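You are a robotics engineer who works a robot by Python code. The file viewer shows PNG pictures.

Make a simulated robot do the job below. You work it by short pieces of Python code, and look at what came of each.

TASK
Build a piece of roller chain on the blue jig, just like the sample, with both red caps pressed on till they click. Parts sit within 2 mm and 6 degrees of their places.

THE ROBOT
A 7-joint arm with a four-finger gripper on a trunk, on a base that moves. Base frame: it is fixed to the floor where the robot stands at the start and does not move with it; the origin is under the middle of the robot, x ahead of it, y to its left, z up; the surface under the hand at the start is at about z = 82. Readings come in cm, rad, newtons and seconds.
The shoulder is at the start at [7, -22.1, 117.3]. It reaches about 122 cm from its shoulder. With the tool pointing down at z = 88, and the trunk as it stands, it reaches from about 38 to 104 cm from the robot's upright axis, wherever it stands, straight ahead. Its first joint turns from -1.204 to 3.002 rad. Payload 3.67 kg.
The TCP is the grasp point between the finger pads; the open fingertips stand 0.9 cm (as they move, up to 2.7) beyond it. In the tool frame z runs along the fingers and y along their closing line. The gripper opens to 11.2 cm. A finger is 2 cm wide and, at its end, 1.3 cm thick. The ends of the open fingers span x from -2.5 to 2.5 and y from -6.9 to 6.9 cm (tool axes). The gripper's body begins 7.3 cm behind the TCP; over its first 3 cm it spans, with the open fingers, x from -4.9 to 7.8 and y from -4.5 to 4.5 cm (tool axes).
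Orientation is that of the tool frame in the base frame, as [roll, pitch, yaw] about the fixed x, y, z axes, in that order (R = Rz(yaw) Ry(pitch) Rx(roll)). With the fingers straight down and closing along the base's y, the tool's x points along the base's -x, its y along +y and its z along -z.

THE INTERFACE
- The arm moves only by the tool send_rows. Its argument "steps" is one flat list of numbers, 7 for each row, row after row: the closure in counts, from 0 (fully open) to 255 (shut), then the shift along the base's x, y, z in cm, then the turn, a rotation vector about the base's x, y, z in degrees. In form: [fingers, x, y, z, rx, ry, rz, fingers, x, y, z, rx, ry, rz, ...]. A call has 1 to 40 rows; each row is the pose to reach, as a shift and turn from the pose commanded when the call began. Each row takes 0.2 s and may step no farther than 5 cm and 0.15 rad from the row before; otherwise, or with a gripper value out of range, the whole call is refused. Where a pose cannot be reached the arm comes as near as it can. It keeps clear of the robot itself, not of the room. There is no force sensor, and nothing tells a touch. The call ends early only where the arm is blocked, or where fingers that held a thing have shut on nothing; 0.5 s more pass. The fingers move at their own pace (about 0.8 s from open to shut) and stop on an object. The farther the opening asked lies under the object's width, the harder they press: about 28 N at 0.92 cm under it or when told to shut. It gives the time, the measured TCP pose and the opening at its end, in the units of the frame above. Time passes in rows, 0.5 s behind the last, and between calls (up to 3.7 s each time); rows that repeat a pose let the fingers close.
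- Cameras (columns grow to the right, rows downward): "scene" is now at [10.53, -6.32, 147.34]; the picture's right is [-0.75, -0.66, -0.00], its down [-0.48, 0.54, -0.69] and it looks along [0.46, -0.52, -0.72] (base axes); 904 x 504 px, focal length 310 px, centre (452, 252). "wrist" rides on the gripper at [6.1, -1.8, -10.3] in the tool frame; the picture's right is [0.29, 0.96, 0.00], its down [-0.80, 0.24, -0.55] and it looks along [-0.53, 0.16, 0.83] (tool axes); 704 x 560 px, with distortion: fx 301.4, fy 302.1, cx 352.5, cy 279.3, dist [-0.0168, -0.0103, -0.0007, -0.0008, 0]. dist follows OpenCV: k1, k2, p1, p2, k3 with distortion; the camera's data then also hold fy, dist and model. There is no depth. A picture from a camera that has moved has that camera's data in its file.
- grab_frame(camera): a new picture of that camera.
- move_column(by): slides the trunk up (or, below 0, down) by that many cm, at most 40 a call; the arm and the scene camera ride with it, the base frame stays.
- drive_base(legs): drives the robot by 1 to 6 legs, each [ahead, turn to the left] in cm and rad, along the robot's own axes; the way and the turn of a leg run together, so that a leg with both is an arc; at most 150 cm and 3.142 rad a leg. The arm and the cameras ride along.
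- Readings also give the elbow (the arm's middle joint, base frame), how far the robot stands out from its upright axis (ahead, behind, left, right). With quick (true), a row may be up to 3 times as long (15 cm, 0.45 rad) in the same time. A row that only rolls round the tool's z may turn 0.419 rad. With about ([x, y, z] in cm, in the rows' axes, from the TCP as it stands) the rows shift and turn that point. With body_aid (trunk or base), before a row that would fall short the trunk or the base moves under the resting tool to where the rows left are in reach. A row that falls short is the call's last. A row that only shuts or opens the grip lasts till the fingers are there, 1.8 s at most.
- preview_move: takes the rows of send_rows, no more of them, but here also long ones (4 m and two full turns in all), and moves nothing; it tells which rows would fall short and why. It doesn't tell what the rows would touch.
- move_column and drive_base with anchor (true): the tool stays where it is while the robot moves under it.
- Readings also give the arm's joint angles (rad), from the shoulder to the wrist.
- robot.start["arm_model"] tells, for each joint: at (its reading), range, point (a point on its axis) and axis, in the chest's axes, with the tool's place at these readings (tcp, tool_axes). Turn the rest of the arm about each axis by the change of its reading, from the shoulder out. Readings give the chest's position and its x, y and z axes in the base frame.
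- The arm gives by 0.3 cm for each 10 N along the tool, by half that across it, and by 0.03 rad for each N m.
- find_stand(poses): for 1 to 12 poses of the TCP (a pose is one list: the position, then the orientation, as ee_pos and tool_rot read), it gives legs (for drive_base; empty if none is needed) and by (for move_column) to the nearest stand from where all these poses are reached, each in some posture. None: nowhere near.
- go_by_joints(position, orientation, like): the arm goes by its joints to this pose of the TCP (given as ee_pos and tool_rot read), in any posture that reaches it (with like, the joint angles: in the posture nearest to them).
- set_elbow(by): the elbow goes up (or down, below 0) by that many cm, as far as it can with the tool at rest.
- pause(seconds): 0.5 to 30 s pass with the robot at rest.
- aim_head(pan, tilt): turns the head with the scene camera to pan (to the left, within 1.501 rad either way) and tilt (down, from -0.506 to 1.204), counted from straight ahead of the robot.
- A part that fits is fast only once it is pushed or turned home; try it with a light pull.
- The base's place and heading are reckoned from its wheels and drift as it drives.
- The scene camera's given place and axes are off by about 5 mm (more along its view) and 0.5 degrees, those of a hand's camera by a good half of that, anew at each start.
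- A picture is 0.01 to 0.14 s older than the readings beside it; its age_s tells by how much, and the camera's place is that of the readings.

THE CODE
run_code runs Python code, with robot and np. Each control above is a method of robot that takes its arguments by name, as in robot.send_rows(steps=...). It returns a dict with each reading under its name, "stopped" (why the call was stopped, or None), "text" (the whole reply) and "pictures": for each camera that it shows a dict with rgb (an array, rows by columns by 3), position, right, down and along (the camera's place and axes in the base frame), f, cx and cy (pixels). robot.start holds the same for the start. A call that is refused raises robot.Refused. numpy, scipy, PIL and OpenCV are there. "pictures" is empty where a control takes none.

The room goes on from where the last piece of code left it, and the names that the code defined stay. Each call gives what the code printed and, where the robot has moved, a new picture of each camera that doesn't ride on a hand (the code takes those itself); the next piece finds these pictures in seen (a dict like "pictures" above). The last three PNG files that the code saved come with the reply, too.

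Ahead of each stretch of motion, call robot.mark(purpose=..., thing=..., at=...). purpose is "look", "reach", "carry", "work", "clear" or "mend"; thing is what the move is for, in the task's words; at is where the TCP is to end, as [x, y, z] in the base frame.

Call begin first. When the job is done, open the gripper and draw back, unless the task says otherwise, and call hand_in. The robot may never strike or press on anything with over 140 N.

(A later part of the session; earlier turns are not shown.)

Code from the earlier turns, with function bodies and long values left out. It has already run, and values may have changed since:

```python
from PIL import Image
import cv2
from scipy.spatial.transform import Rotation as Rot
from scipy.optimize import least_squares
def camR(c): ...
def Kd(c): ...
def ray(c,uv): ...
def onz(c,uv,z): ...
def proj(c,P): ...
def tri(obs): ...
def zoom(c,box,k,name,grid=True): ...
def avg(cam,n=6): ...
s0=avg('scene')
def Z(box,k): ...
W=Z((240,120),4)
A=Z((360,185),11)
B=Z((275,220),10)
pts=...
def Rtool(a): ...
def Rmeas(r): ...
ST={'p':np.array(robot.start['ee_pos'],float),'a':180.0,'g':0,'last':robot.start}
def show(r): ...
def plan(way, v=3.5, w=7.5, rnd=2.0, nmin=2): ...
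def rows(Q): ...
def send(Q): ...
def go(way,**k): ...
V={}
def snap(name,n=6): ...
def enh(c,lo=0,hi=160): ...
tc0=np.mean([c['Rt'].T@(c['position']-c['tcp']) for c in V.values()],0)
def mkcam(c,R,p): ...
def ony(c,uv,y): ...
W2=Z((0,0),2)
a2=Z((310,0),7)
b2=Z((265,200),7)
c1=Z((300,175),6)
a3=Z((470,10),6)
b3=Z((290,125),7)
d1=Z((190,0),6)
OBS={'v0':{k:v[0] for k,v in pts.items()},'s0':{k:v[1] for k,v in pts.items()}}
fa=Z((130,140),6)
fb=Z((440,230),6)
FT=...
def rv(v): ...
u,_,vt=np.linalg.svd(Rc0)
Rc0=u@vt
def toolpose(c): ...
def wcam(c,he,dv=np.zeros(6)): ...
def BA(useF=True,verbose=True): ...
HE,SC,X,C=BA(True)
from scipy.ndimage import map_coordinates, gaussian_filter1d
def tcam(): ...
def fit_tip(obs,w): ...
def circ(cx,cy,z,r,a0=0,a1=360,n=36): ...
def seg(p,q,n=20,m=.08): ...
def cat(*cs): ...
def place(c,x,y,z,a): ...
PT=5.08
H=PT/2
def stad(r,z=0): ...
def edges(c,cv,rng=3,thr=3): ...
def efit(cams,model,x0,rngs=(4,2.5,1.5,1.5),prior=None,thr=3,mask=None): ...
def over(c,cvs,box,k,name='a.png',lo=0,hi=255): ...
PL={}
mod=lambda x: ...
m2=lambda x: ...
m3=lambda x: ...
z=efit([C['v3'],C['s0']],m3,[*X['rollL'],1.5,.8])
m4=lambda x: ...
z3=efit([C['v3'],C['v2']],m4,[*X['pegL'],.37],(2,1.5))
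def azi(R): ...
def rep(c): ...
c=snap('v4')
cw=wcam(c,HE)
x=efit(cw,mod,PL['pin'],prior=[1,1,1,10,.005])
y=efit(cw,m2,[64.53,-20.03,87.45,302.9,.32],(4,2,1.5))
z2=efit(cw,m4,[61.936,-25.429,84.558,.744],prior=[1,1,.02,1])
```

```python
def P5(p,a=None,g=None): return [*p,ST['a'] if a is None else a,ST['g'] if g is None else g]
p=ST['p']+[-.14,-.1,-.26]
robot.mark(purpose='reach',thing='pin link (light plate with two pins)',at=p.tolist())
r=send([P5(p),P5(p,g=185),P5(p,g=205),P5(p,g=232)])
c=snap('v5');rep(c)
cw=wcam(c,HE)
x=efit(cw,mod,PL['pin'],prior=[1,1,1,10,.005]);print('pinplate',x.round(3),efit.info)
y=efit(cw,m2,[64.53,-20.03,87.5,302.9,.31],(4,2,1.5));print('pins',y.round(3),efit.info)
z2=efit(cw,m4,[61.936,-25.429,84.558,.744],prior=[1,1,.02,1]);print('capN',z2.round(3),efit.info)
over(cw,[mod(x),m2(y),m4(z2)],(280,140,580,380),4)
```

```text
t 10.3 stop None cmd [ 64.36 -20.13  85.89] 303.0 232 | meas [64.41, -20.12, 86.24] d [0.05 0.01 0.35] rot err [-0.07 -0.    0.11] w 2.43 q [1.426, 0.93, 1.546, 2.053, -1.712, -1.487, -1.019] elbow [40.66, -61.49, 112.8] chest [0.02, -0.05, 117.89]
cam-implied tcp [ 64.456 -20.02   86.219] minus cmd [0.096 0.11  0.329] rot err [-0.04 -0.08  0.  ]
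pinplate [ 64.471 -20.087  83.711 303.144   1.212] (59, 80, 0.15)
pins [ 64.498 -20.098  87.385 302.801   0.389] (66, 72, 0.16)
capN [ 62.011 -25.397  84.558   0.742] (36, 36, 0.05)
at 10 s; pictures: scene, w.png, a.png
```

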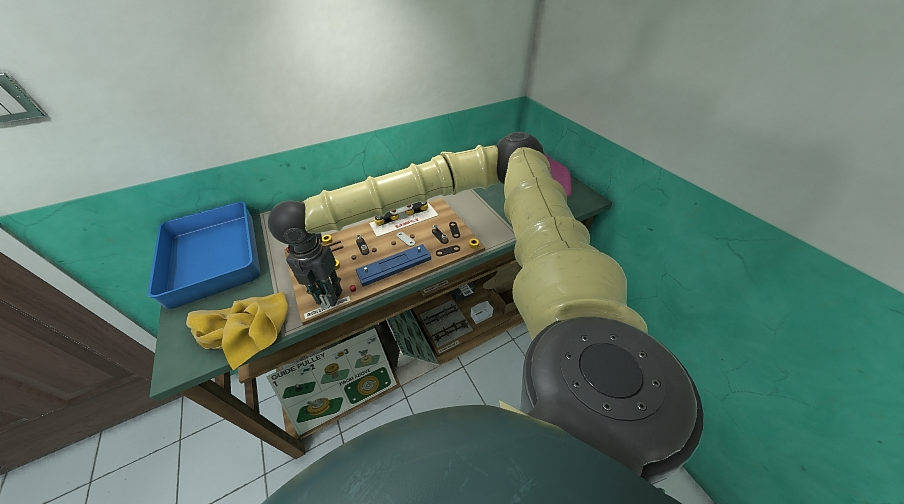

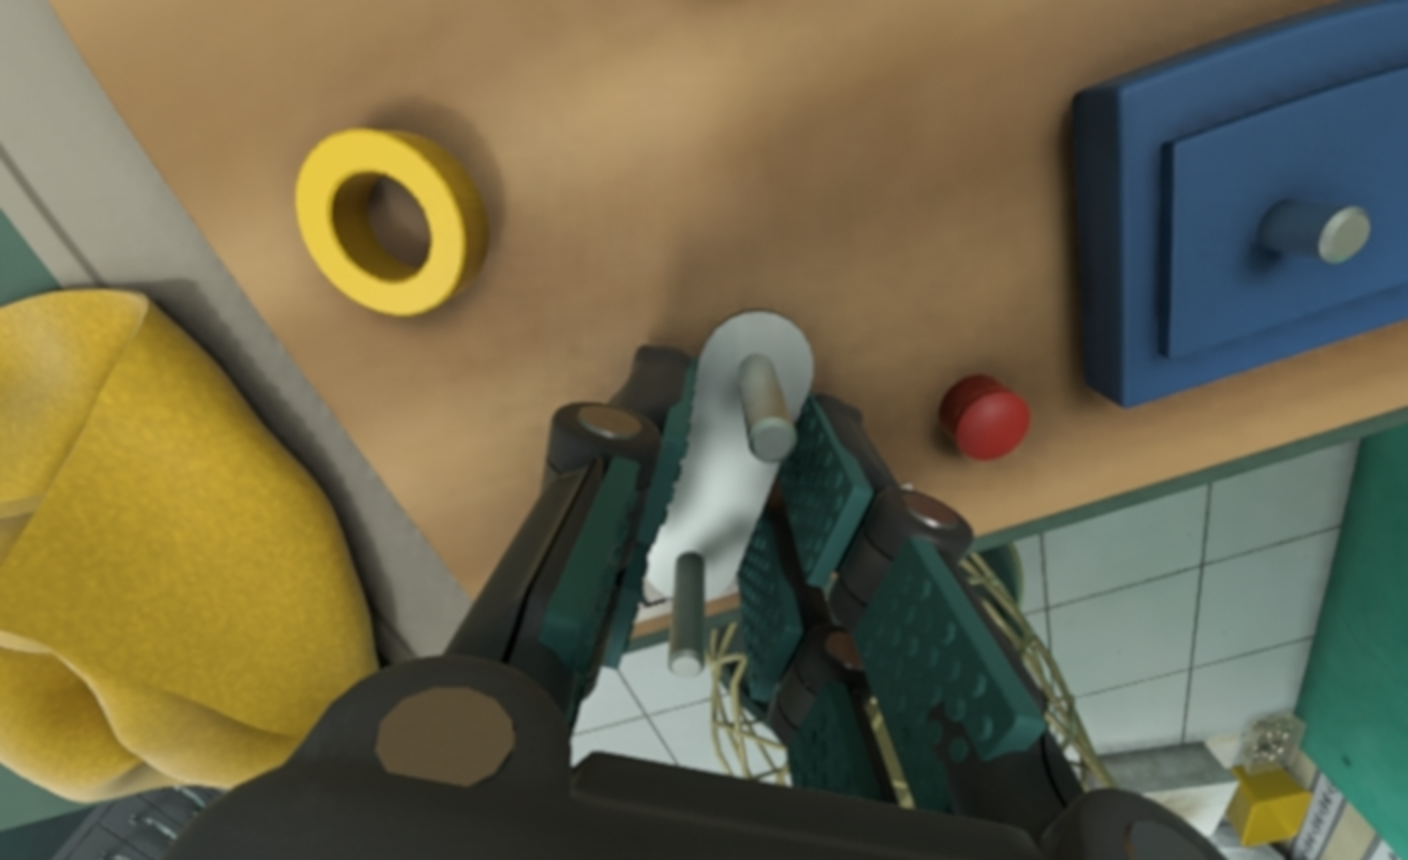

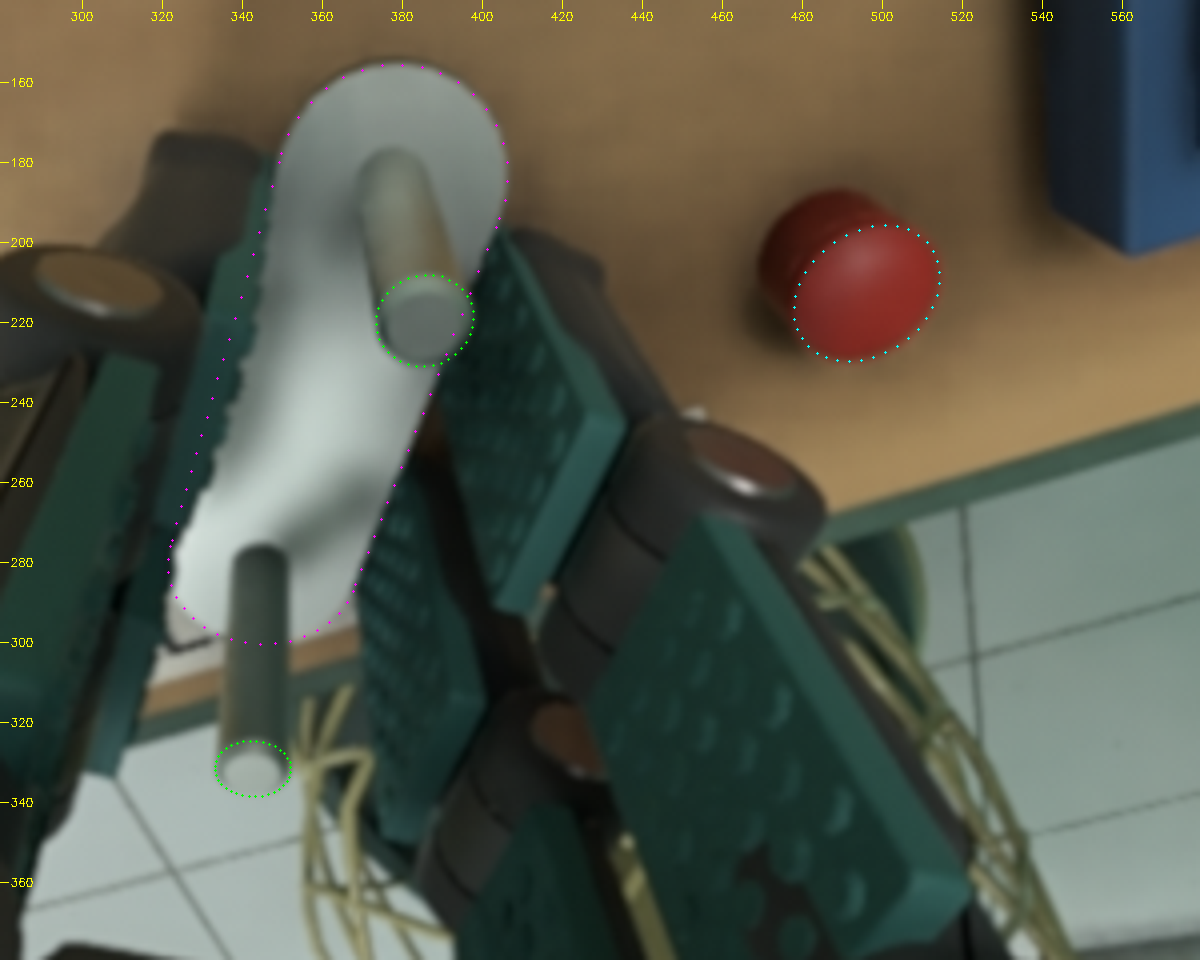

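```python
robot.mark(purpose='carry',thing='pin link into the pocket of the blue jig',at=[60.07,-37.87,88.1])
p=ST['p']
r=go([((p[0],p[1],91.3),303,232),((60.07,-37.87,91.3),250.3,232),((60.07,-37.87,88.7),250.3,232)],v=3,rnd=1.5)
c=snap('v6');rep(c)
cw=wcam(c,HE)
zoom(enh(c,10,170),(330,0,530,200),6,'a.png')
zoom(enh(c,0,200),(290,140,460,390),5,'b.png')
```

```text
t 13.2 stop None cmd [ 60.07 -37.87  88.7 ] 250.3 232 | meas [60.12, -37.9, 88.7] d [ 0.05 -0.03 -0.  ] rot err [-0.07 -0.01 -0.02] w 2.43 q [1.421, 1.274, 1.587, 2.11, -1.679, -1.485, -0.387] elbow [25.46, -70.93, 115.26] chest [-0.05, -0.08, 118.21]
cam-implied tcp [ 60.095 -37.884  88.645] minus cmd [ 0.025 -0.014 -0.055] rot err [-0.13 -0.05 -0.03]
at 13 s; pictures: scene, w.png, a.png, b.png
```

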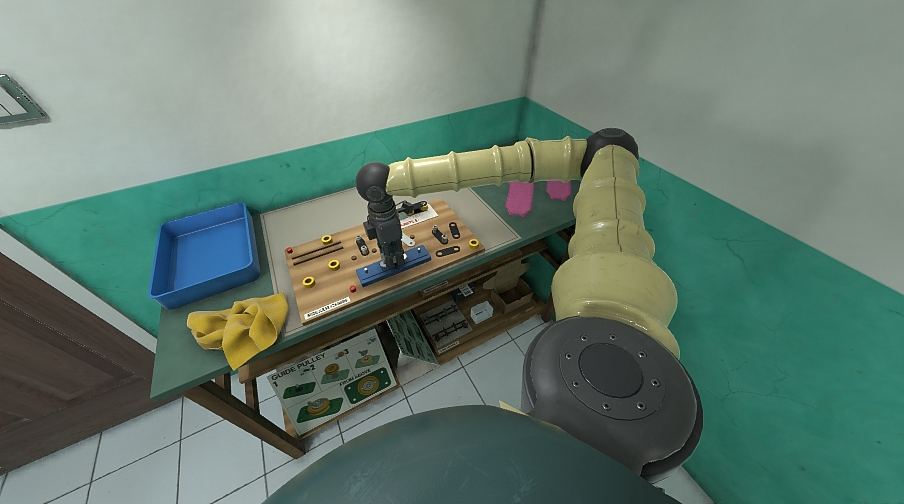

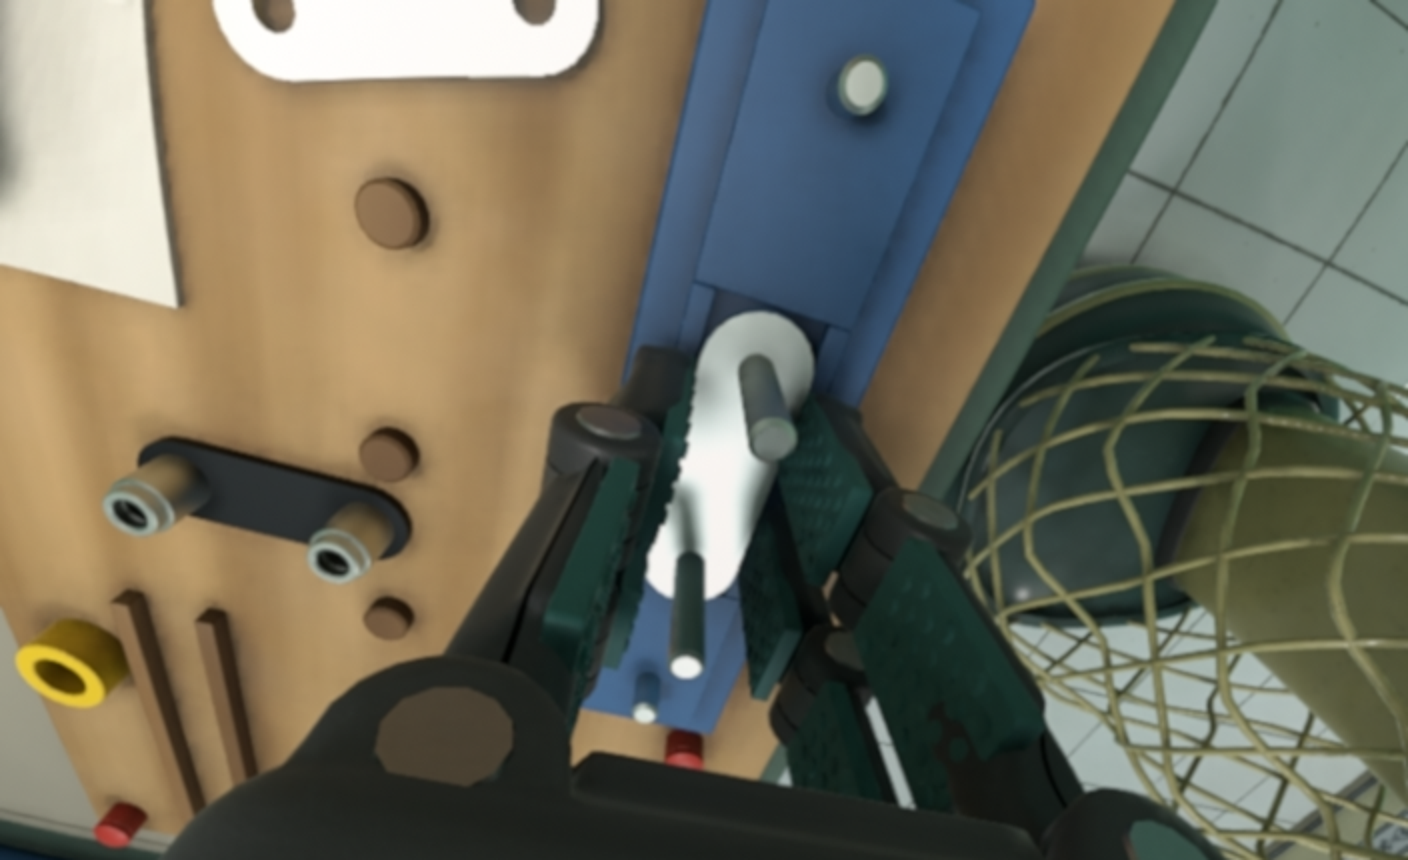

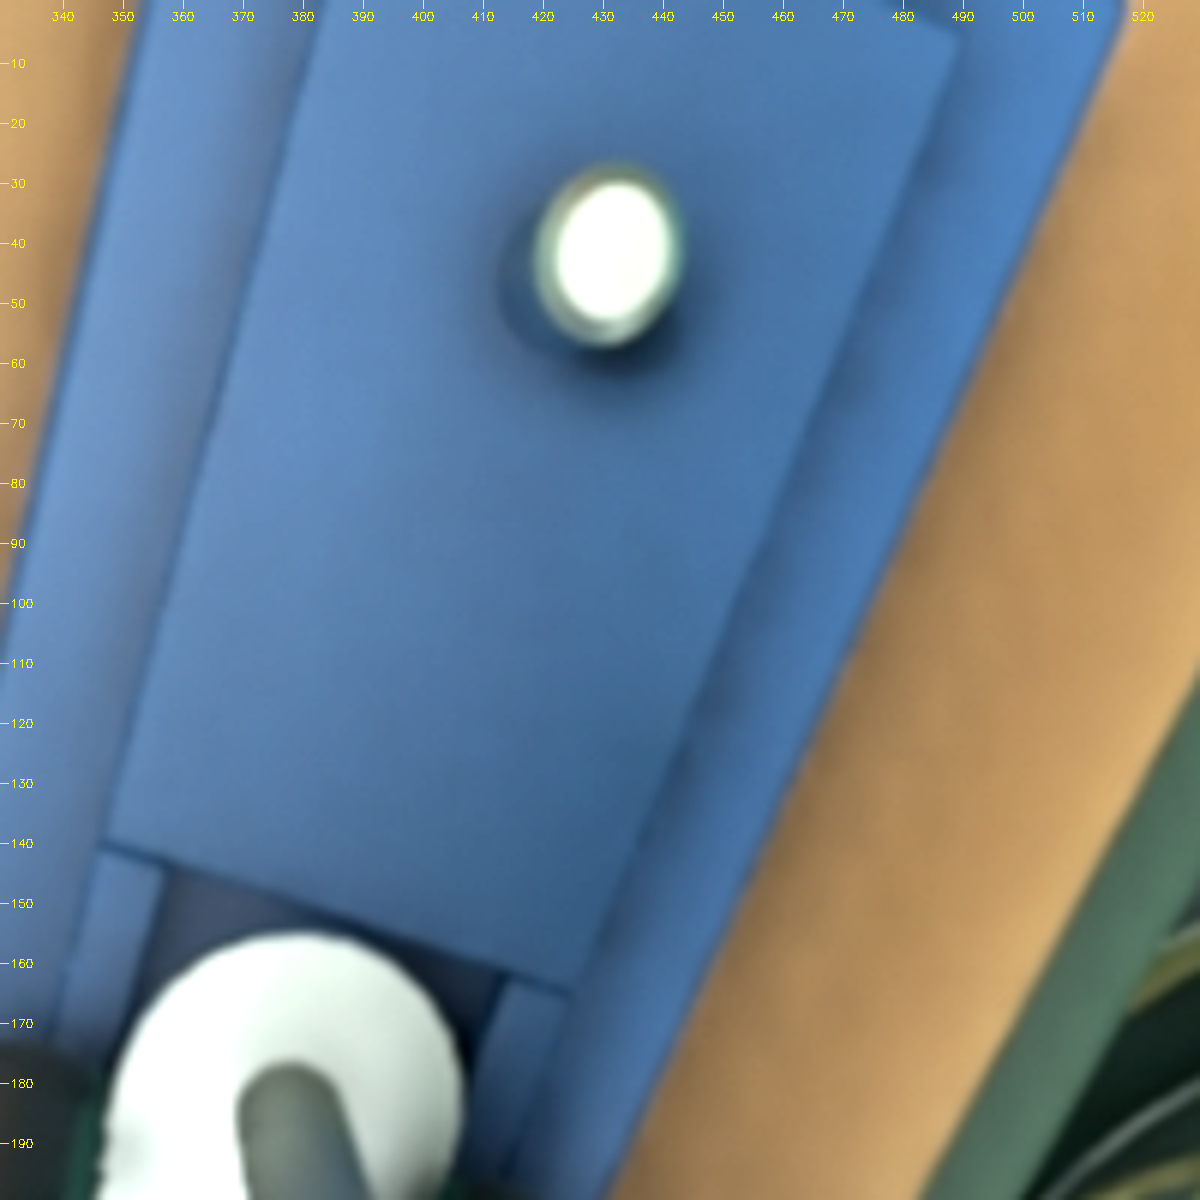

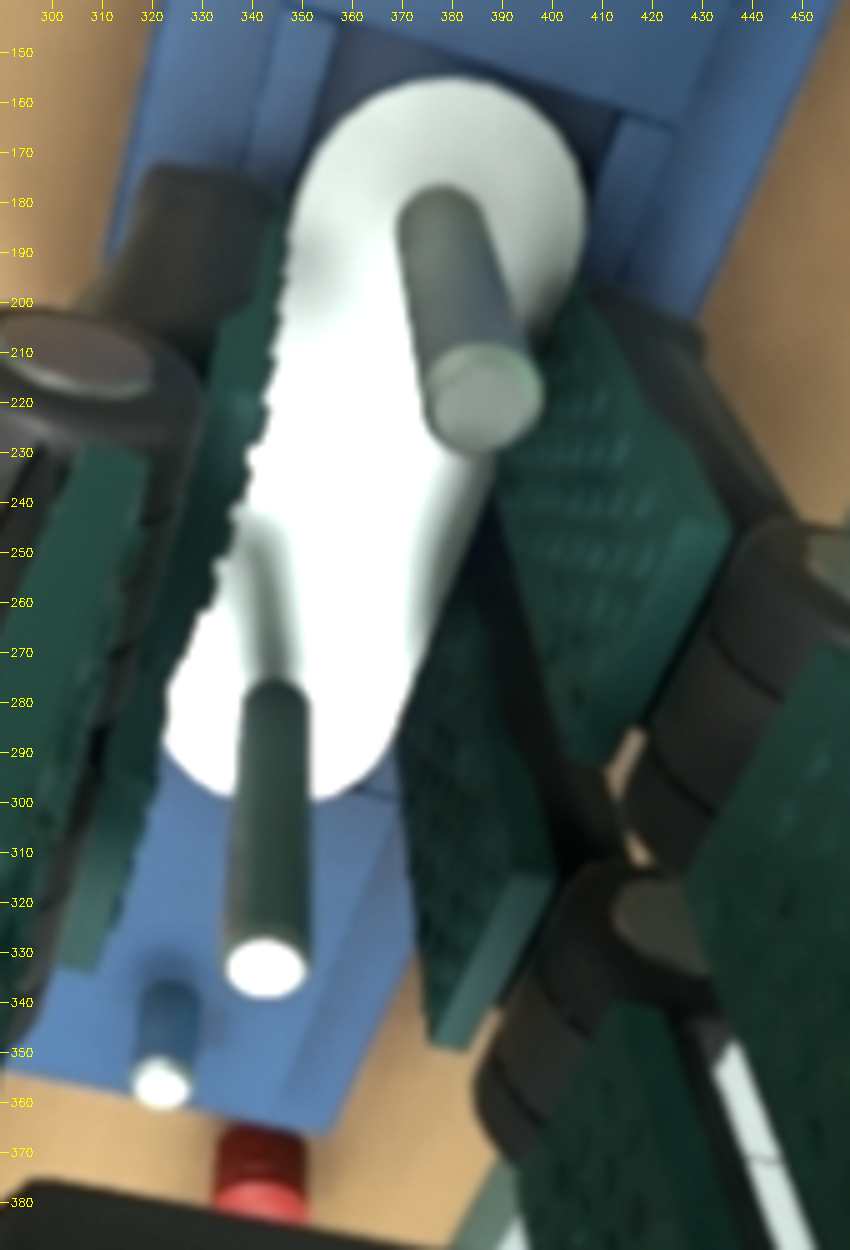

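```python
def proj(c,P):
    P=np.asarray(P,float).reshape(-1,3);q=(P-c['position'])@camR(c)
    z=np.maximum(q[:,2],1e-3);x=q[:,0]/z;y=q[:,1]/z
    if 'dist' in c:
        k1,k2,p1,p2,_=c['dist'];r2=np.minimum(x*x+y*y,2.9);f=1+k1*r2+k2*r2*r2
        x,y=x*f+2*p1*x*y+p2*(r2+2*x*x),y*f+p1*(r2+2*y*y)+2*p2*x*y
    o=np.c_[c['f']*x+c['cx'],c.get('fy',c['f'])*y+c['cy']]
    return o[0] if len(o)==1 else o
def tipz(w): return np.interp(w,[0,2.4,3.9,4.9,7,9,11.23],[2.7,2.7,2.65,2.55,2.25,1.75,.9])
def hull(m,c,P):
    u=np.clip(proj(c,P),-3000,3000).astype(np.int32);cv2.fillConvexPoly(m,cv2.convexHull(u),1)
import itertools
def gmask(w,held=None):
    ct=tcam();m=np.zeros((560,704),np.uint8);t=tipz(w);h=w/2
    for s in(-1,1):
        hull(m,ct,[(x,s*y,z) for x in(-2.6,2.6) for y,z in[(h,t),(h+1.3,t),(h,t-4),(h+2.2,t-3.3),(h+2.2,t-5)]])
        hull(m,ct,[(x,s*y,z) for x in(-2.6,2.6) for y,z in[(h+.2,t-4.3),(h+2.2,t-4.3),(.9,-6.5),(3.2,-6.8)]])
    cv2.fillPoly(m,[np.array([(0,560),(0,500),(80,420),(150,380),(180,335),(230,322),(275,340),(290,372),(520,410),(540,390),(600,400),(640,450),(704,500),(704,560)])],1)
    if held is not None: hull(m,ct,held)
    return cv2.dilate(m,np.ones((9,9),np.uint8))
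def box(hx,hy,z0,z1): return np.array(list(itertools.product((-hx,hx),(-hy,hy),(z0,z1))))
# board frame: origin jig centre, x toward pegR
G=dict(x0=60.07,y0=-37.875,az=250.3)
def toB(P): 
    P=np.array(P,float);return (P-[G['x0'],G['y0'],0])@rv([0,0,G['az']])
def toW(P): return np.array(P,float)@rv([0,0,G['az']]).T+[G['x0'],G['y0'],0]
for k in ['bc1','bc2','card1','card2','dw1','dw2','jig1','jig2','jig3','jig4','blkR2','blkR3','blkL3','blkL4','pkL1','pkL2','lab1','lab2']: print(k,toB(X[k]).round(2))
print(toB(onz(cw,W2(386,456),83.7)),toB(onz(cw,W2(386,621),83.7)),toB(onz(C['s0'],B(80,283),83.35)),toB(onz(C['s0'],A(92,398),83.6)))
for k in ['blA1','blA2','blB1','blB2','rollR','rollM','rollL','rollF','capN','capF']: print(k,toB(X[k]).round(2))
ims=[]
for v,hd in[('v2',None),('v3',None),('v4',None),('v6',box(3.8,1.25,-1.3,2.9))]:
    a=V[v]['rgb'].copy();m=gmask(V[v]['w'],hd);a[m>0]=a[m>0]//2+np.array([100,0,0],np.uint8);ims.append(a)
Image.fromarray(np.vstack([np.hstack(ims[:2]),np.hstack(ims[2:])])).save('a.png')
zoom(enh(V['v6'],0,200),(40,200,220,330),7,'b.png')
```

```text
bc1 [25.95 -5.95 82.98]
bc2 [25.83 21.93 83.21]
card1 [20.47 13.6  83.66]
card2 [-0.46 13.52 83.79]
dw1 [ 9.    8.54 83.75]
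dw2 [ 2.97  8.58 83.67]
jig1 [ 9.9   2.71 84.71]
jig2 [ 9.96 -2.77 84.78]
jig3 [-9.92  2.7  84.9 ]
jig4 [-9.93 -2.77 84.96]
blkR2 [ 9.37 -1.75 85.24]
blkR3 [ 3.82  1.77 85.22]
blkL3 [-3.8   1.76 85.35]
blkL4 [-3.8  -1.75 85.4 ]
pkL1 [-3.83  1.25 85.29]
pkL2 [-3.82 -1.28 85.3 ]
lab1 [-14.04  -3.78  83.29]
lab2 [-14.05  -5.45  83.28]
[-3.02697712  8.55639062 83.7       ] [-9.09195001  8.56179448 83.7       ] [-26.07228302  21.77984146  83.35      ] [-0.54907302 21.08142486 83.6       ]
blA1 [16.68  2.19 85.44]
blA2 [16.19  7.28 85.45]
blB1 [-5.5   9.07 85.62]
blB2 [-5.45 14.26 85.56]
rollR [23.4  -3.57 84.69]
rollM [-14.55   7.89  84.75]
rollL [-21.86   5.15  84.71]
rollF [-13.94  19.06  84.76]
capN [-12.35  -2.41  84.52]
capF [-24.49  20.16  84.46]
at 13 s; pictures: a.png, b.png
```

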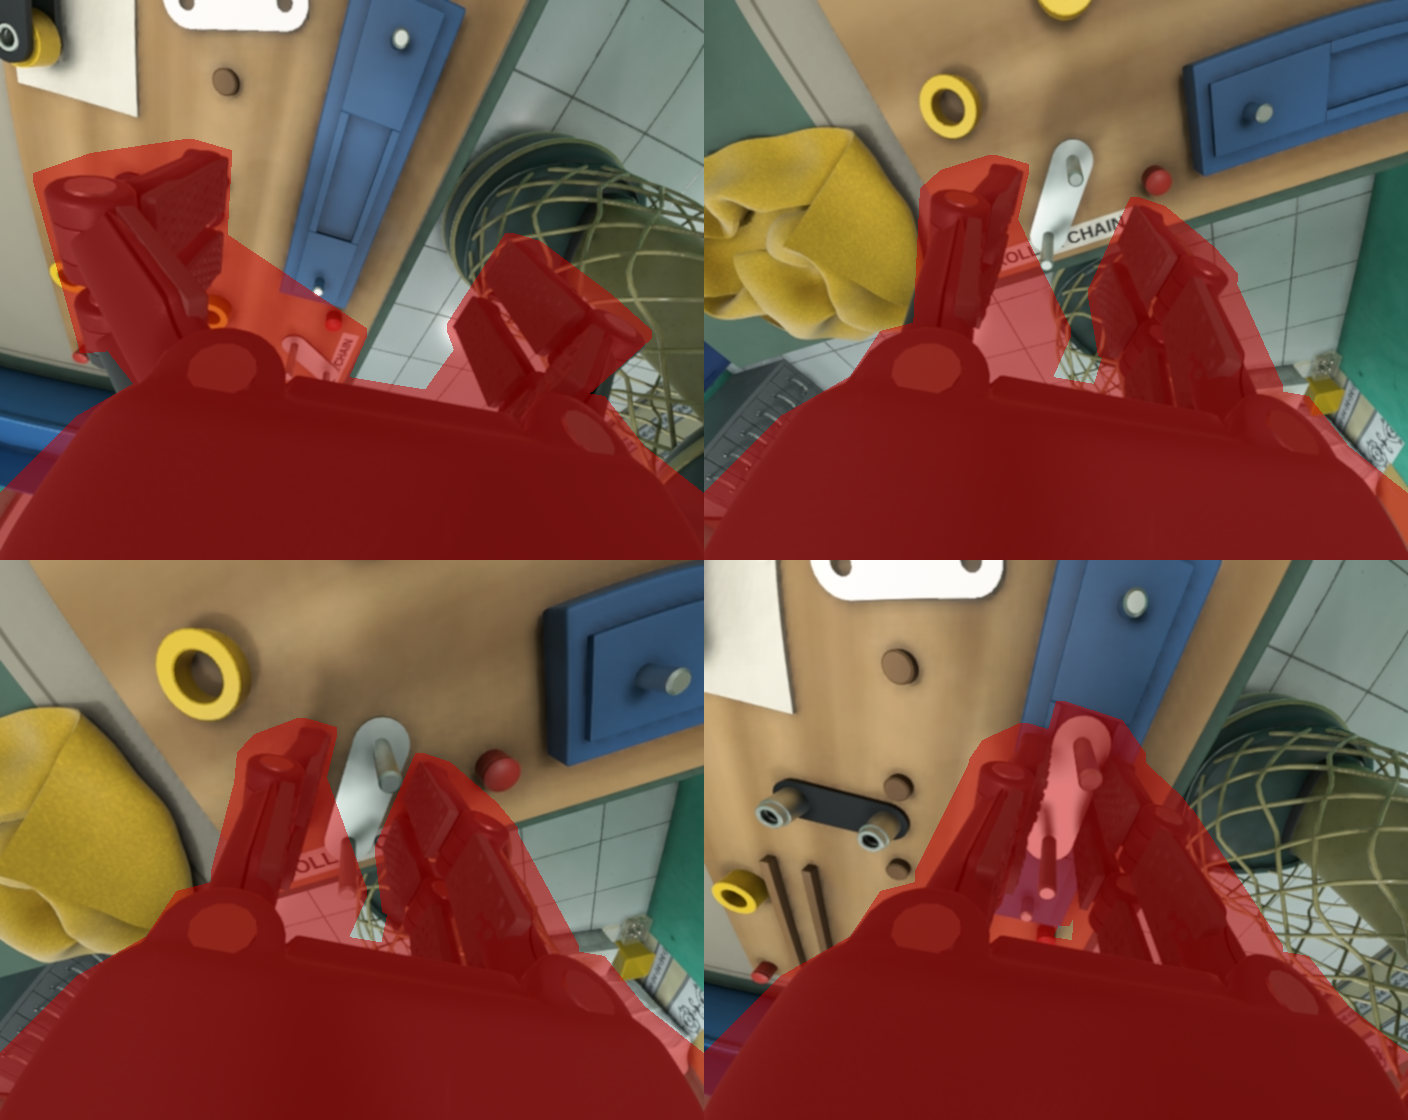

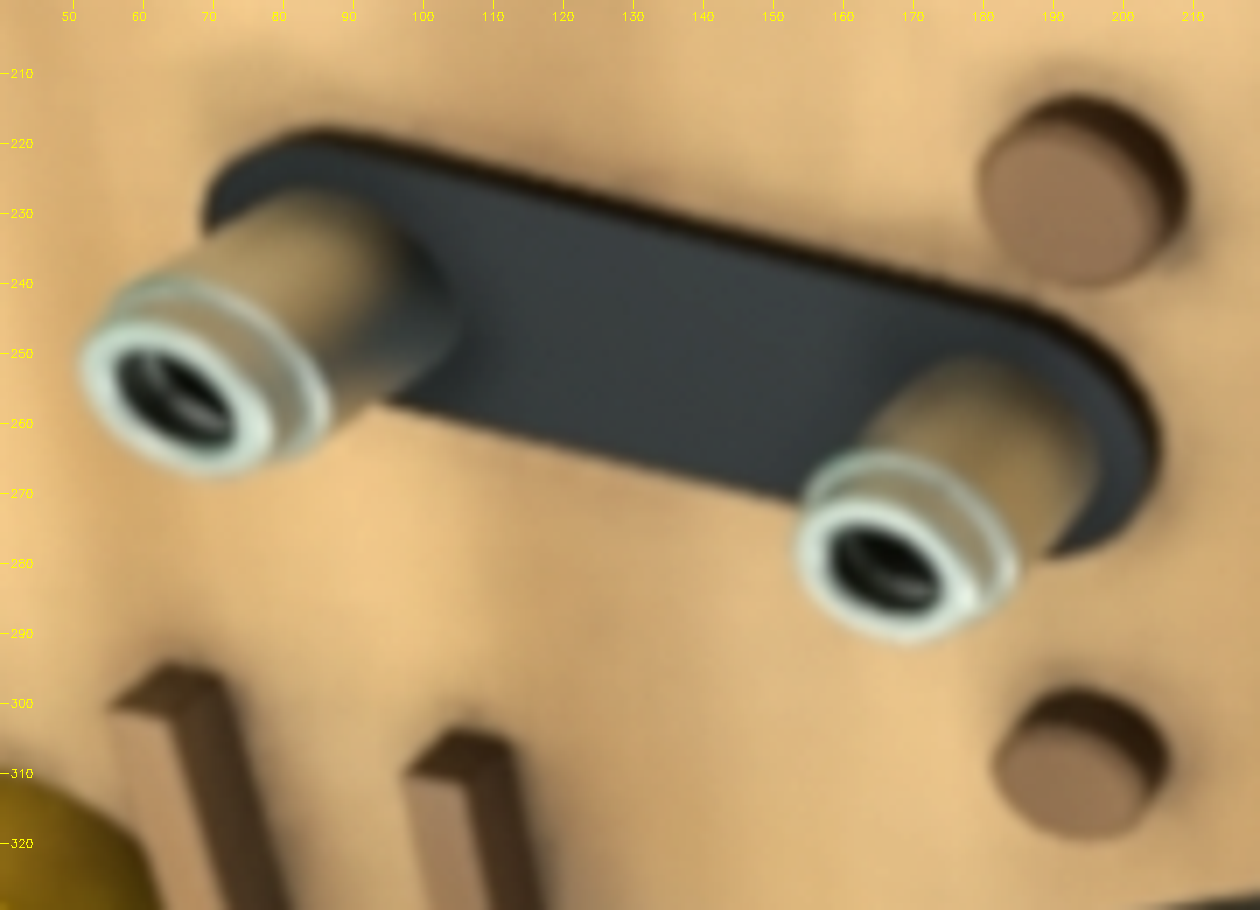

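```python
def gmask(w,held=None):
    ct=tcam();m=np.zeros((560,704),np.uint8);t=tipz(w);h=w/2
    for s in(-1,1):
        hull(m,ct,[(x,s*y,z) for x in(-2.6,2.6) for y,z in[(h,t),(h+1.3,t),(h,t-4),(h+2.0,t-3.3),(h+2.0,t-5)]])
        hull(m,ct,[(x,s*y,z) for x in(-2.6,2.6) for y,z in[(h+.1,t-4.6),(h+2.0,t-4.3),(2.0,-6.5),(3.5,-6.8)]])
    cv2.fillPoly(m,[np.array([(0,560),(0,500),(80,420),(150,380),(180,335),(230,322),(275,340),(290,372),(520,410),(540,390),(600,400),(640,450),(704,500),(704,560)])],1)
    for hd in (held or []): hull(m,ct,hd)
    return cv2.dilate(m,np.ones((7,7),np.uint8))
def cyl(x,y,r,z0,z1): return np.r_[circ(x,y,z0,r,n=16)[0],circ(x,y,z1,r,n=16)[0]]
M=dict(x0=60.07,y0=-37.875,az=250.3,tx=0.,ty=0.,jx=9.92,jy=2.75,jz=84.87,bx0=3.81,bx1=9.37,by=1.75,bz=85.3,pz=86.72,pr=.31,px=7.62,
 dx=0.,dp=6.0,dy=8.56,dz=83.72,dr=.72,cx0=-.48,cx1=20.47,cy0=13.55,cy1=21.05,cz=83.7,ex0=-26.,ex1=25.9,ey0=-5.95,ey1=21.85,ez=83.35,rz=84.78,ro=1.42,ri=.84,kz=84.55,kr=.745,hz=85.55,ho=.6,hi=.42,iz=83.62,oz=83.72,ir=.66,orr=.42,sr=1.21)
for k in ['rollR','rollM','rollL','rollF','capN','capF']:
    b=toB(X[k]);M[k+'x'],M[k+'y']=b[:2]
for k in ['ipA','ipB','op']:
    b=toB(PL[k][:3]);M[k+'x'],M[k+'y'],M[k+'a']=b[0],b[1],PL[k][3]-250.3
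for k in ['blA','blB']:
    a_,b_=toB(X[k+'1']),toB(X[k+'2']);M[k+'x'],M[k+'y']=((a_+b_)/2)[:2];M[k+'a']=np.degrees(np.arctan2(*(a_-b_)[1::-1]))
def rect(x0,x1,y0,y1,z,d=.6):
    c=[(x0,y0,z),(x1,y0,z),(x1,y1,z),(x0,y1,z)];return [seg(c[i],c[(i+1)%4],n,.04) for i,n in enumerate(d)]
def curves(m):
    o={}
    for i,c in enumerate(rect(-m['jx'],m['jx'],-m['jy'],m['jy'],m['jz'],(40,12,40,12))):o['jig%d'%i]=c
    for s,n in((1,'R'),(-1,'L')):
        o['blk'+n]=cat(*rect(s*m['bx0'],s*m['bx1'],-m['by'],m['by'],m['bz'],(8,8,8,8)))
        o['peg'+n]=circ(s*m['px'],0,m['pz'],m['pr'],n=20)
    for i in range(4):o['dw%d'%i]=circ(m['dx']+(1.5-i)*m['dp'],m['dy'],m['dz'],m['dr'],n=24)
    r_=rect(m['cx0'],m['cx1'],m['cy0'],m['cy1'],m['cz'],(30,14,2,14));o['card']=cat(r_[0],r_[1],r_[3])
    r_=rect(m['ex0'],m['ex1'],m['ey0'],m['ey1'],m['ez'],(50,28,50,28))
    for i in range(4):o['edge%d'%i]=r_[i]
    for k in ['rollR','rollM','rollL','rollF']:o[k]=cat(circ(m[k+'x'],m[k+'y'],m['rz'],m['ro'],n=30),circ(m[k+'x'],m[k+'y'],m['rz'],m['ri'],n=20))
    for k in ['capN','capF']:o[k]=circ(m[k+'x'],m[k+'y'],m['kz'],m['kr'],n=24)
    for k,z,r in[('ipA','iz','ir'),('ipB','iz','ir'),('op','oz','orr')]:o[k]=place(cat(stad(m['sr']),circ(H,0,0,m[r],n=16),circ(-H,0,0,m[r],n=16)),m[k+'x'],m[k+'y'],m[z],m[k+'a'])
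    for k in['blA','blB']:o[k]=place(cat(*[circ(s*H,0,0,m[r],n=18) for s in(1,-1) for r in('hi',)]),m[k+'x'],m[k+'y'],m['hz'],m[k+'a'])
    return o
def RB(m): return rv([0,0,m['az']])@rv([m['tx'],m['ty'],0])
def B2W(m,P): return (np.asarray(P,float)-[0,0,85])@RB(m).T+[m['x0'],m['y0'],85]
def W2B(m,P): return (np.asarray(P,float)-[m['x0'],m['y0'],85])@RB(m)+[0,0,85]
def bcam(c,m): return mkcam(c,RB(m).T@camR(c),W2B(m,c['position']))
GONE=set();OCC=[]
for v in V: V[v].setdefault('gone',set());V[v].setdefault('held',None);V[v].setdefault('occ',[]);V[v].setdefault('dv',np.zeros(6))
V['v5']['held']=V['v6']['held']=[np.r_[cyl(H,0,1.22,2.5,2.9),cyl(-H,0,1.22,2.5,2.9)],cyl(-H,0,.4,-1.3,2.5)]
def allpts(m):
    cs=curves(m);return np.concatenate([c[0] for c in cs.values()]),np.concatenate([c[1] for c in cs.values()]),np.concatenate([[k]*len(c[0]) for k,c in cs.items()])
def measure(c,m,he,rg):
    cb=bcam(wcam(c,he,c['dv']),m);P,T,nm=allpts(m)
    q=(P-cb['position'])@camR(cb);vis=(q[:,2]>3)&((q[:,0]**2+q[:,1]**2)/q[:,2]**2<2.4)
    vis&=~np.isin(nm,list(c['gone']))
    # dark tops: keep only true silhouettes (side wall turned away)
    out=np.c_[T[:,1],-T[:,0],0*T[:,0]];facing=((cb['position']-P)*out).sum(1)>0
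    for k in('ipA','ipB'):
        i=np.where(nm==k)[0];vis[i[:80]]&=~facing[i[:80]];vis[i[80:]]&=facing[i[80:]]
    for k in['dw0','dw1','dw2','dw3','jig0','jig1','jig2','jig3']: vis[nm==k]&=~facing[nm==k]
    idx=np.where(vis)[0];e,n,ok=edges(cb,(P[idx],T[idx]),rg,2.0)
    g=gmask(c['w'],c['held'])
    for o in c['occ']: hull(g,cb,o)
    ei=np.clip(np.nan_to_num(e).round().astype(int),0,[703,559]);ok&=g[ei[:,1],ei[:,0]]==0
    return idx[ok],e[ok],n[ok]
SG=np.r_[.05,.05,.05,.06,.06,.06]
def dv2(c):
    Rt,p=toolpose(c);return np.r_[c['tcp']-p,Rot.from_matrix(c['Rt']@Rt.T).as_rotvec(degrees=True)]/2
def GBA(vs,rngs=(3,2,1.5),fix=('px',)):
    global HE
    ks=[k for k in M if k not in fix]
    for rg in rngs:
        E=[measure(V[v],M,HE,rg) for v in vs];m0=np.array([M[k] for k in ks]);cache={}
        def f(x):
            he=x[:6];m=dict(M);m.update(zip(ks,x[6:6+len(ks)]));dv=x[6+len(ks):].reshape(-1,6)
            key=x[:6+len(ks)].tobytes()
            if cache.get('k')!=key: cache.clear();cache['k']=key;cache['P']=allpts(m)[0]
            P=cache['P']
            o=[he/np.r_[.3,.3,.4,.3,.3,.3],(x[6:6+len(ks)]-m0)/1.,np.array([m['tx'],m['ty']])/.05]
            for v,d,(i,e,n) in zip(vs,dv,E):
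                kk=(v,d.tobytes())
                if kk not in cache: cache[kk]=np.r_[(d-dv2(V[v]))/SG*1.4,((proj(bcam(wcam(V[v],he,d),m),P[i])-e)*n).sum(1)/.6]
                o.append(cache[kk])
            ct=mkcam(V['v1'],rv(he[3:])@Rc0,tc0+he[:3]);o.append(((proj(ct,[(a[0],a[1]*5.615,.9) for a,b in FT])-np.array([b for a,b in FT]))/1.5).ravel())
            return np.concatenate(o)
        x=np.r_[HE,m0,np.concatenate([V[v]['dv'] for v in vs])]
        isE=np.concatenate([np.zeros(8+len(ks))]+[np.r_[np.zeros(6),np.ones(len(e[0]))] for e in E]+[np.zeros(16)])>0
        r0=f(x);J=np.zeros((len(r0),len(x)))
        for j in range(len(x)-1,-1,-1):
            y=x.copy();y[j]+=1e-4;J[:,j]=(f(y)-r0)/1e-4
        for it in range(8):
            r_=f(x);w=np.where(isE,1/(1+(r_/(.6*rg/1.5))**2),1);A_=J.T@(J*w[:,None]);x=x-np.linalg.solve(A_,J.T@(w*r_))
        HE=x[:6];M.update(zip(ks,x[6:6+len(ks)]))
        for v,d in zip(vs,x[6+len(ks):].reshape(-1,6)):V[v]['dv']=d
    print('HE',HE.round(3),'sd',np.sqrt(np.diag(np.linalg.inv(A_)))[:6].round(3),'med res px',np.median(np.abs(r_[isE]))*.6)
def loc(c,rngs=(5,3,2,1.5)):
    for rg in rngs:
        i,e,n=measure(c,M,HE,rg);P=allpts(M)[0][i];d=c['dv'].copy()
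        f=lambda d:np.r_[(d-dv2(c))/SG*1.4,((proj(bcam(wcam(c,HE,d),M),P)-e)*n).sum(1)/.6]
        r0=f(d);J=np.array([(f(d+1e-4*np.eye(6)[j])-r0)/1e-4 for j in range(6)]).T
        for it in range(10):
            r_=f(d);w=1/(1+(r_/(.6*rg/1.5))**2);w[:6]=1;A_=J.T@(J*w[:,None]);d=d-np.linalg.solve(A_,J.T@(w*r_))
        c['dv']=d
    loc.info=(len(i),round(float(np.median(np.abs(r_[6:]))*.6),2))
    return bcam(wcam(c,HE,c['dv']),M)
import time;t0=time.time()
for v in V: loc(V[v])
GBA(list(V));print(time.time()-t0)
print({k:round(float(x),3) for k,x in M.items()})
for v in V: print(v,V[v]['dv'].round(3),dv2(V[v]).round(3))
def showmap(c,name='a.png',extra=[]):
    cb=bcam(wcam(c,HE,c['dv']),M);i,e,n=measure(c,M,HE,1.5);P=allpts(M)[0]
    over(cb,[(P[i],None)]+extra,(0,0,704,430),2,name)
showmap(V['v6'])
```

```text
HE [-0.018 -0.267  0.014 -0.147 -0.343  0.202] sd [0.029 0.023 0.044 0.045 0.042 0.082] med res px 0.14169534978291254
1.7617695331573486
{'x0': 60.087, 'y0': -37.89, 'az': 250.4, 'tx': 0.019, 'ty': 0.016, 'jx': 9.991, 'jy': 2.783, 'jz': 84.898, 'bx0': 3.845, 'bx1': 9.396, 'by': 1.75, 'bz': 85.381, 'pz': 86.798, 'pr': 0.296, 'px': 7.62, 'dx': 0.0, 'dp': 5.99, 'dy': 8.492, 'dz': 83.975, 'dr': 0.695, 'cx0': -0.527, 'cx1': 20.479, 'cy0': 13.625, 'cy1': 21.049, 'cz': 83.581, 'ex0': -25.918, 'ex1': 25.893, 'ey0': -5.975, 'ey1': 21.92, 'ez': 83.33, 'rz': 84.788, 'ro': 1.414, 'ri': 0.837, 'kz': 84.586, 'kr': 0.742, 'hz': 85.637, 'ho': 0.6, 'hi': 0.399, 'iz': 83.62, 'oz': 83.75, 'ir': 0.682, 'orr': 0.399, 'sr': 1.207, 'rollRx': 23.364, 'rollRy': -3.626, 'rollMx': -14.566, 'rollMy': 7.88, 'rollLx': -21.845, 'rollLy': 5.134, 'rollFx': -13.935, 'rollFy': 19.011, 'capNx': -12.357, 'capNy': -2.408, 'capFx': -24.453, 'capFy': 20.09, 'ipAx': 15.606, 'ipAy': -2.066, 'ipAa':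 -367.924, 'ipBx': 21.658, 'ipBy': 4.94, 'ipBa': -105.935, 'opx': 6.796, 'opy': 8.427, 'opa': -73.944, 'blAx': 16.424, 'blAy': 4.657, 'blAa': -84.603, 'blBx': -5.492, 'blBy': 11.7, 'blBa': -90.909}
v0 [ 0.037 -0.039 -0.009  0.008  0.006 -0.046] [ 0.029 -0.028 -0.016 -0.013  0.013 -0.001]
v1 [-0.019  0.04   0.066  0.026 -0.029 -0.033] [ 0.007  0.01   0.034  0.025 -0.037 -0.02 ]
v2 [-0.05  -0.072  0.025 -0.034  0.037  0.03 ] [-0.038 -0.031 -0.019 -0.024  0.027  0.022]
v3 [ 0.023 -0.01  -0.034  0.033 -0.018 -0.037] [-0.005  0.013 -0.009  0.027 -0.013 -0.023]
v4 [-0.091  0.026 -0.066 -0.006 -0.021  0.046] [-0.095 -0.02  -0.003 -0.025 -0.018  0.016]
v5 [-0.06  -0.052  0.028 -0.005  0.05   0.043] [-0.023 -0.05   0.01  -0.013  0.04   0.051]
v6 [ 0.049 -0.005  0.015  0.019  0.01   0.044] [ 0.013 -0.008  0.027  0.033  0.02   0.004]
at 13 s; pictures: a.png
```

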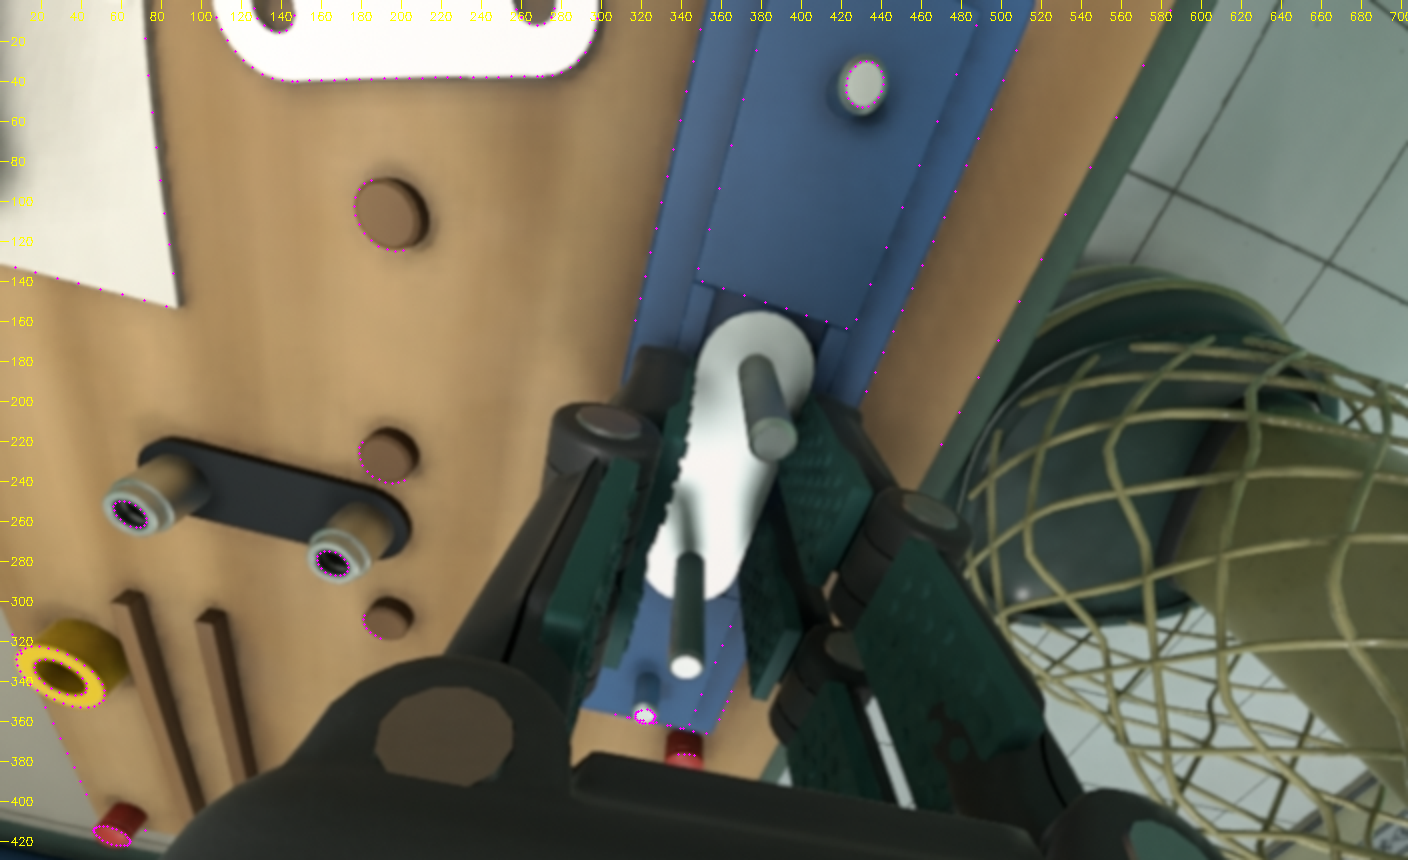

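```python
def tcpB(c):
    Rt,p=toolpose(c);Rt=RB(M).T@rv(c['dv'][3:])@Rt;return W2B(M,p+c['dv'][:3]),Rt
def prt(c):
    p,R=tcpB(c);print('tcp in board',p.round(3),'az',round((azi(R)+180)%360-180,2),'tool z',np.degrees(R[:2,2]).round(2),loc.info,'true-cmd',(B2W(M,p)-c['cmd'][0]).round(3));return p,R
for v in('v4','v5'): loc(V[v]);prt(V[v])
c=V['v6'];cb=loc(c);p,R=prt(c)
pm=lambda x:place(cat(circ(H,0,0,x[4],-90,90,30),circ(-H,0,0,x[4],100,270,24),seg((-H,-x[4],0),(H,-x[4],0)),circ(H,0,0,x[5],-90,90,14),circ(-H,0,0,x[5],-80,80,14)),*x[:4])
x=efit(cb,pm,[0,0,p[2]-2.5,0,1.207,.37]);print(x.round(3),efit.info)
y=efit(cb,m2,[x[0],x[1],x[2]+3.8,0,.3],(2,1.5));print(y.round(3),efit.info)
over(cb,[pm(x),m2(y),cat(*rect(-3.83,3.83,-1.27,1.27,85.33,(30,14,30,14)))],(290,130,460,350),6)
c2=loc(V['v2']);rm=lambda x:cat(seg((-3.8,x[0],x[2]),(3.8,x[0],x[2])),seg((-3.8,x[1],x[2]),(3.8,x[1],x[2])))
print('rails',efit([c2,loc(V['v3'])],rm,[1.27,-1.27,85.3],(1.5,1),thr=1.5).round(3),efit.info)
```

```text
tcp in board [-18.448  -1.716  86.256] az 52.55 tool z [ 0.   -0.36] (149, 0.11) true-cmd [0.158 0.095 0.111]
tcp in board [-18.232  -1.917  86.243] az 52.65 tool z [0.05 0.03] (145, 0.1) true-cmd [0.036 0.058 0.357]
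tcp in board [-2.100e-02  5.500e-02  8.866e+01] az -0.08 tool z [0.11 0.06] (349, 0.16) true-cmd [ 0.074 -0.019 -0.04 ]
[ 6.2000e-02  6.2000e-02  8.6192e+01 -7.2000e-02  1.2110e+00  3.7600e-01] (93, 102, 0.1)
[-1.700e-02  6.300e-02  8.983e+01  2.110e-01  3.080e-01] (65, 72, 0.12)
rails [ 1.31  -1.293 85.495] (60, 80, 0.08)
at 13 s; pictures: a.png
```

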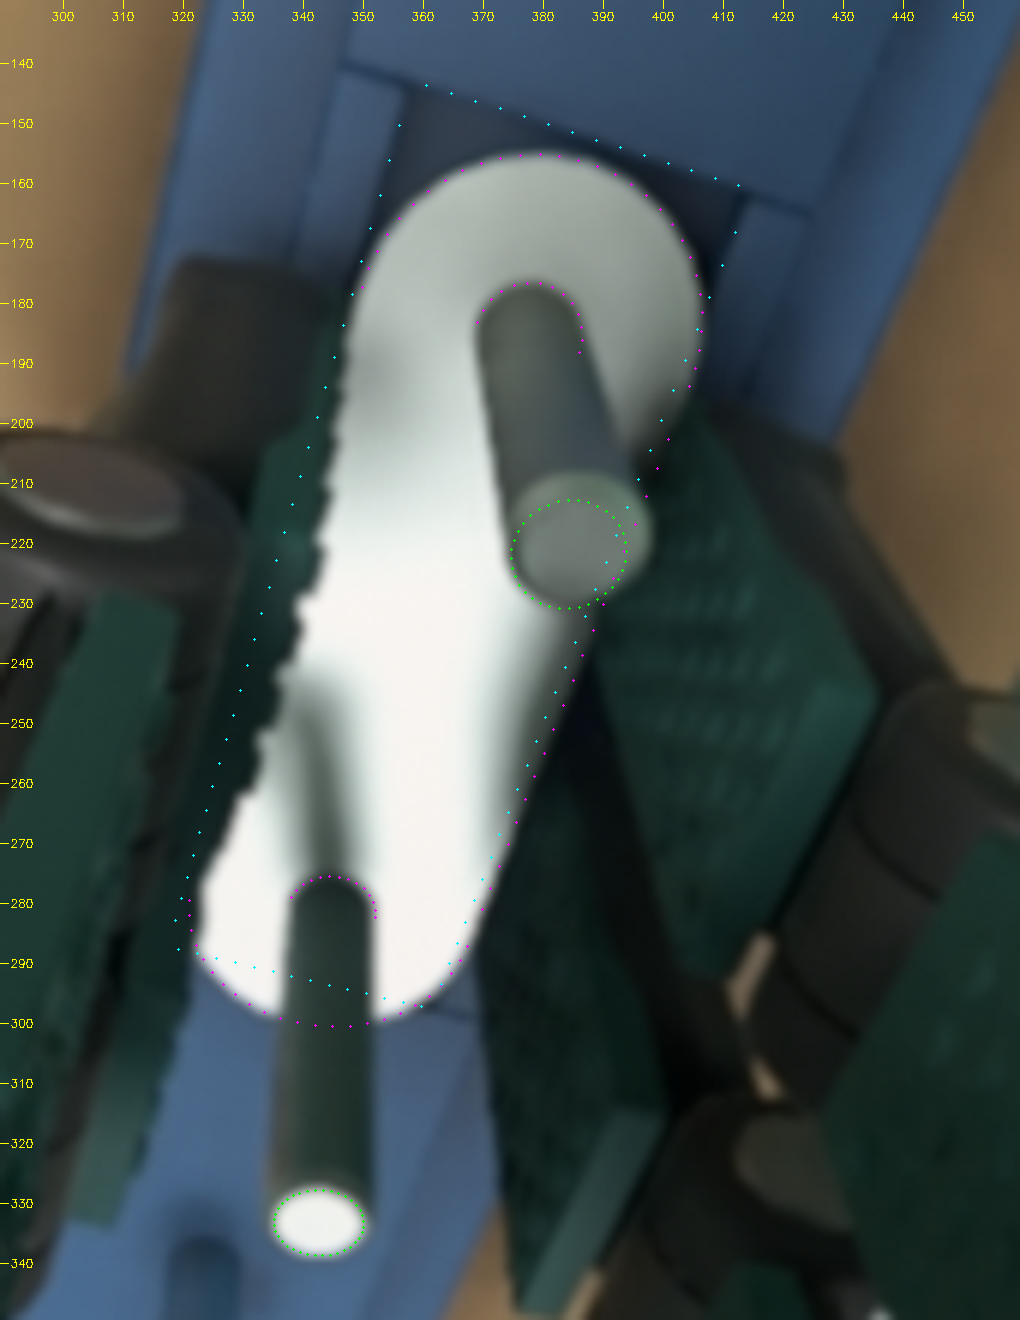

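```python
np.set_printoptions(suppress=True)
HELD=V['v6']['held']
def look(name):
    c=snap(name);c.update(gone=set(GONE),held=HELD,occ=list(OCC),dv=dv2(c));cb=loc(c);p,R=prt(c);return c,cb,p,R
def dW(d): return rv([0,0,M['az']])@np.array(d,float)
p=ST['p']+dW([-.04,-.06,-.45])
r=send([P5((ST['p']+p)/2,250.35),P5(p,250.35)])
c,cb,p,R=look('v7')
x=efit(cb,pm,[0,0,p[2]-2.5,0,1.207,.37]);print(x.round(3),efit.info)
y=efit(cb,m2,[x[0],x[1],x[2]+3.7,0,.3],(2,1.5));print(y.round(3),efit.info)
over(cb,[pm(x),m2(y),cat(*rect(-3.83,3.83,-1.28,1.28,85.33,(30,14,30,14)))],(290,130,460,350),6)
```

```text
t 13.8 stop None cmd [ 60.03 -37.81  88.25] 250.35 232 | meas [60.22, -37.74, 88.32] d [0.19 0.07 0.07] rot err [-0.27 -0.06  0.04] w 2.43 q [1.417, 1.272, 1.583, 2.11, -1.682, -1.48, -0.386] elbow [25.75, -70.69, 115.3] chest [-0.04, -0.08, 118.21]
tcp in board [-0.132 -0.013 88.308] az -0.03 tool z [0.18 0.11] (331, 0.17) true-cmd [0.09  0.051 0.058]
[-0.05  -0.006 85.831 -0.015  1.211  0.378] (93, 102, 0.09)
[-0.131 -0.012 89.473  0.179  0.31 ] (67, 72, 0.13)
at 14 s; pictures: scene, w.png, a.png
```

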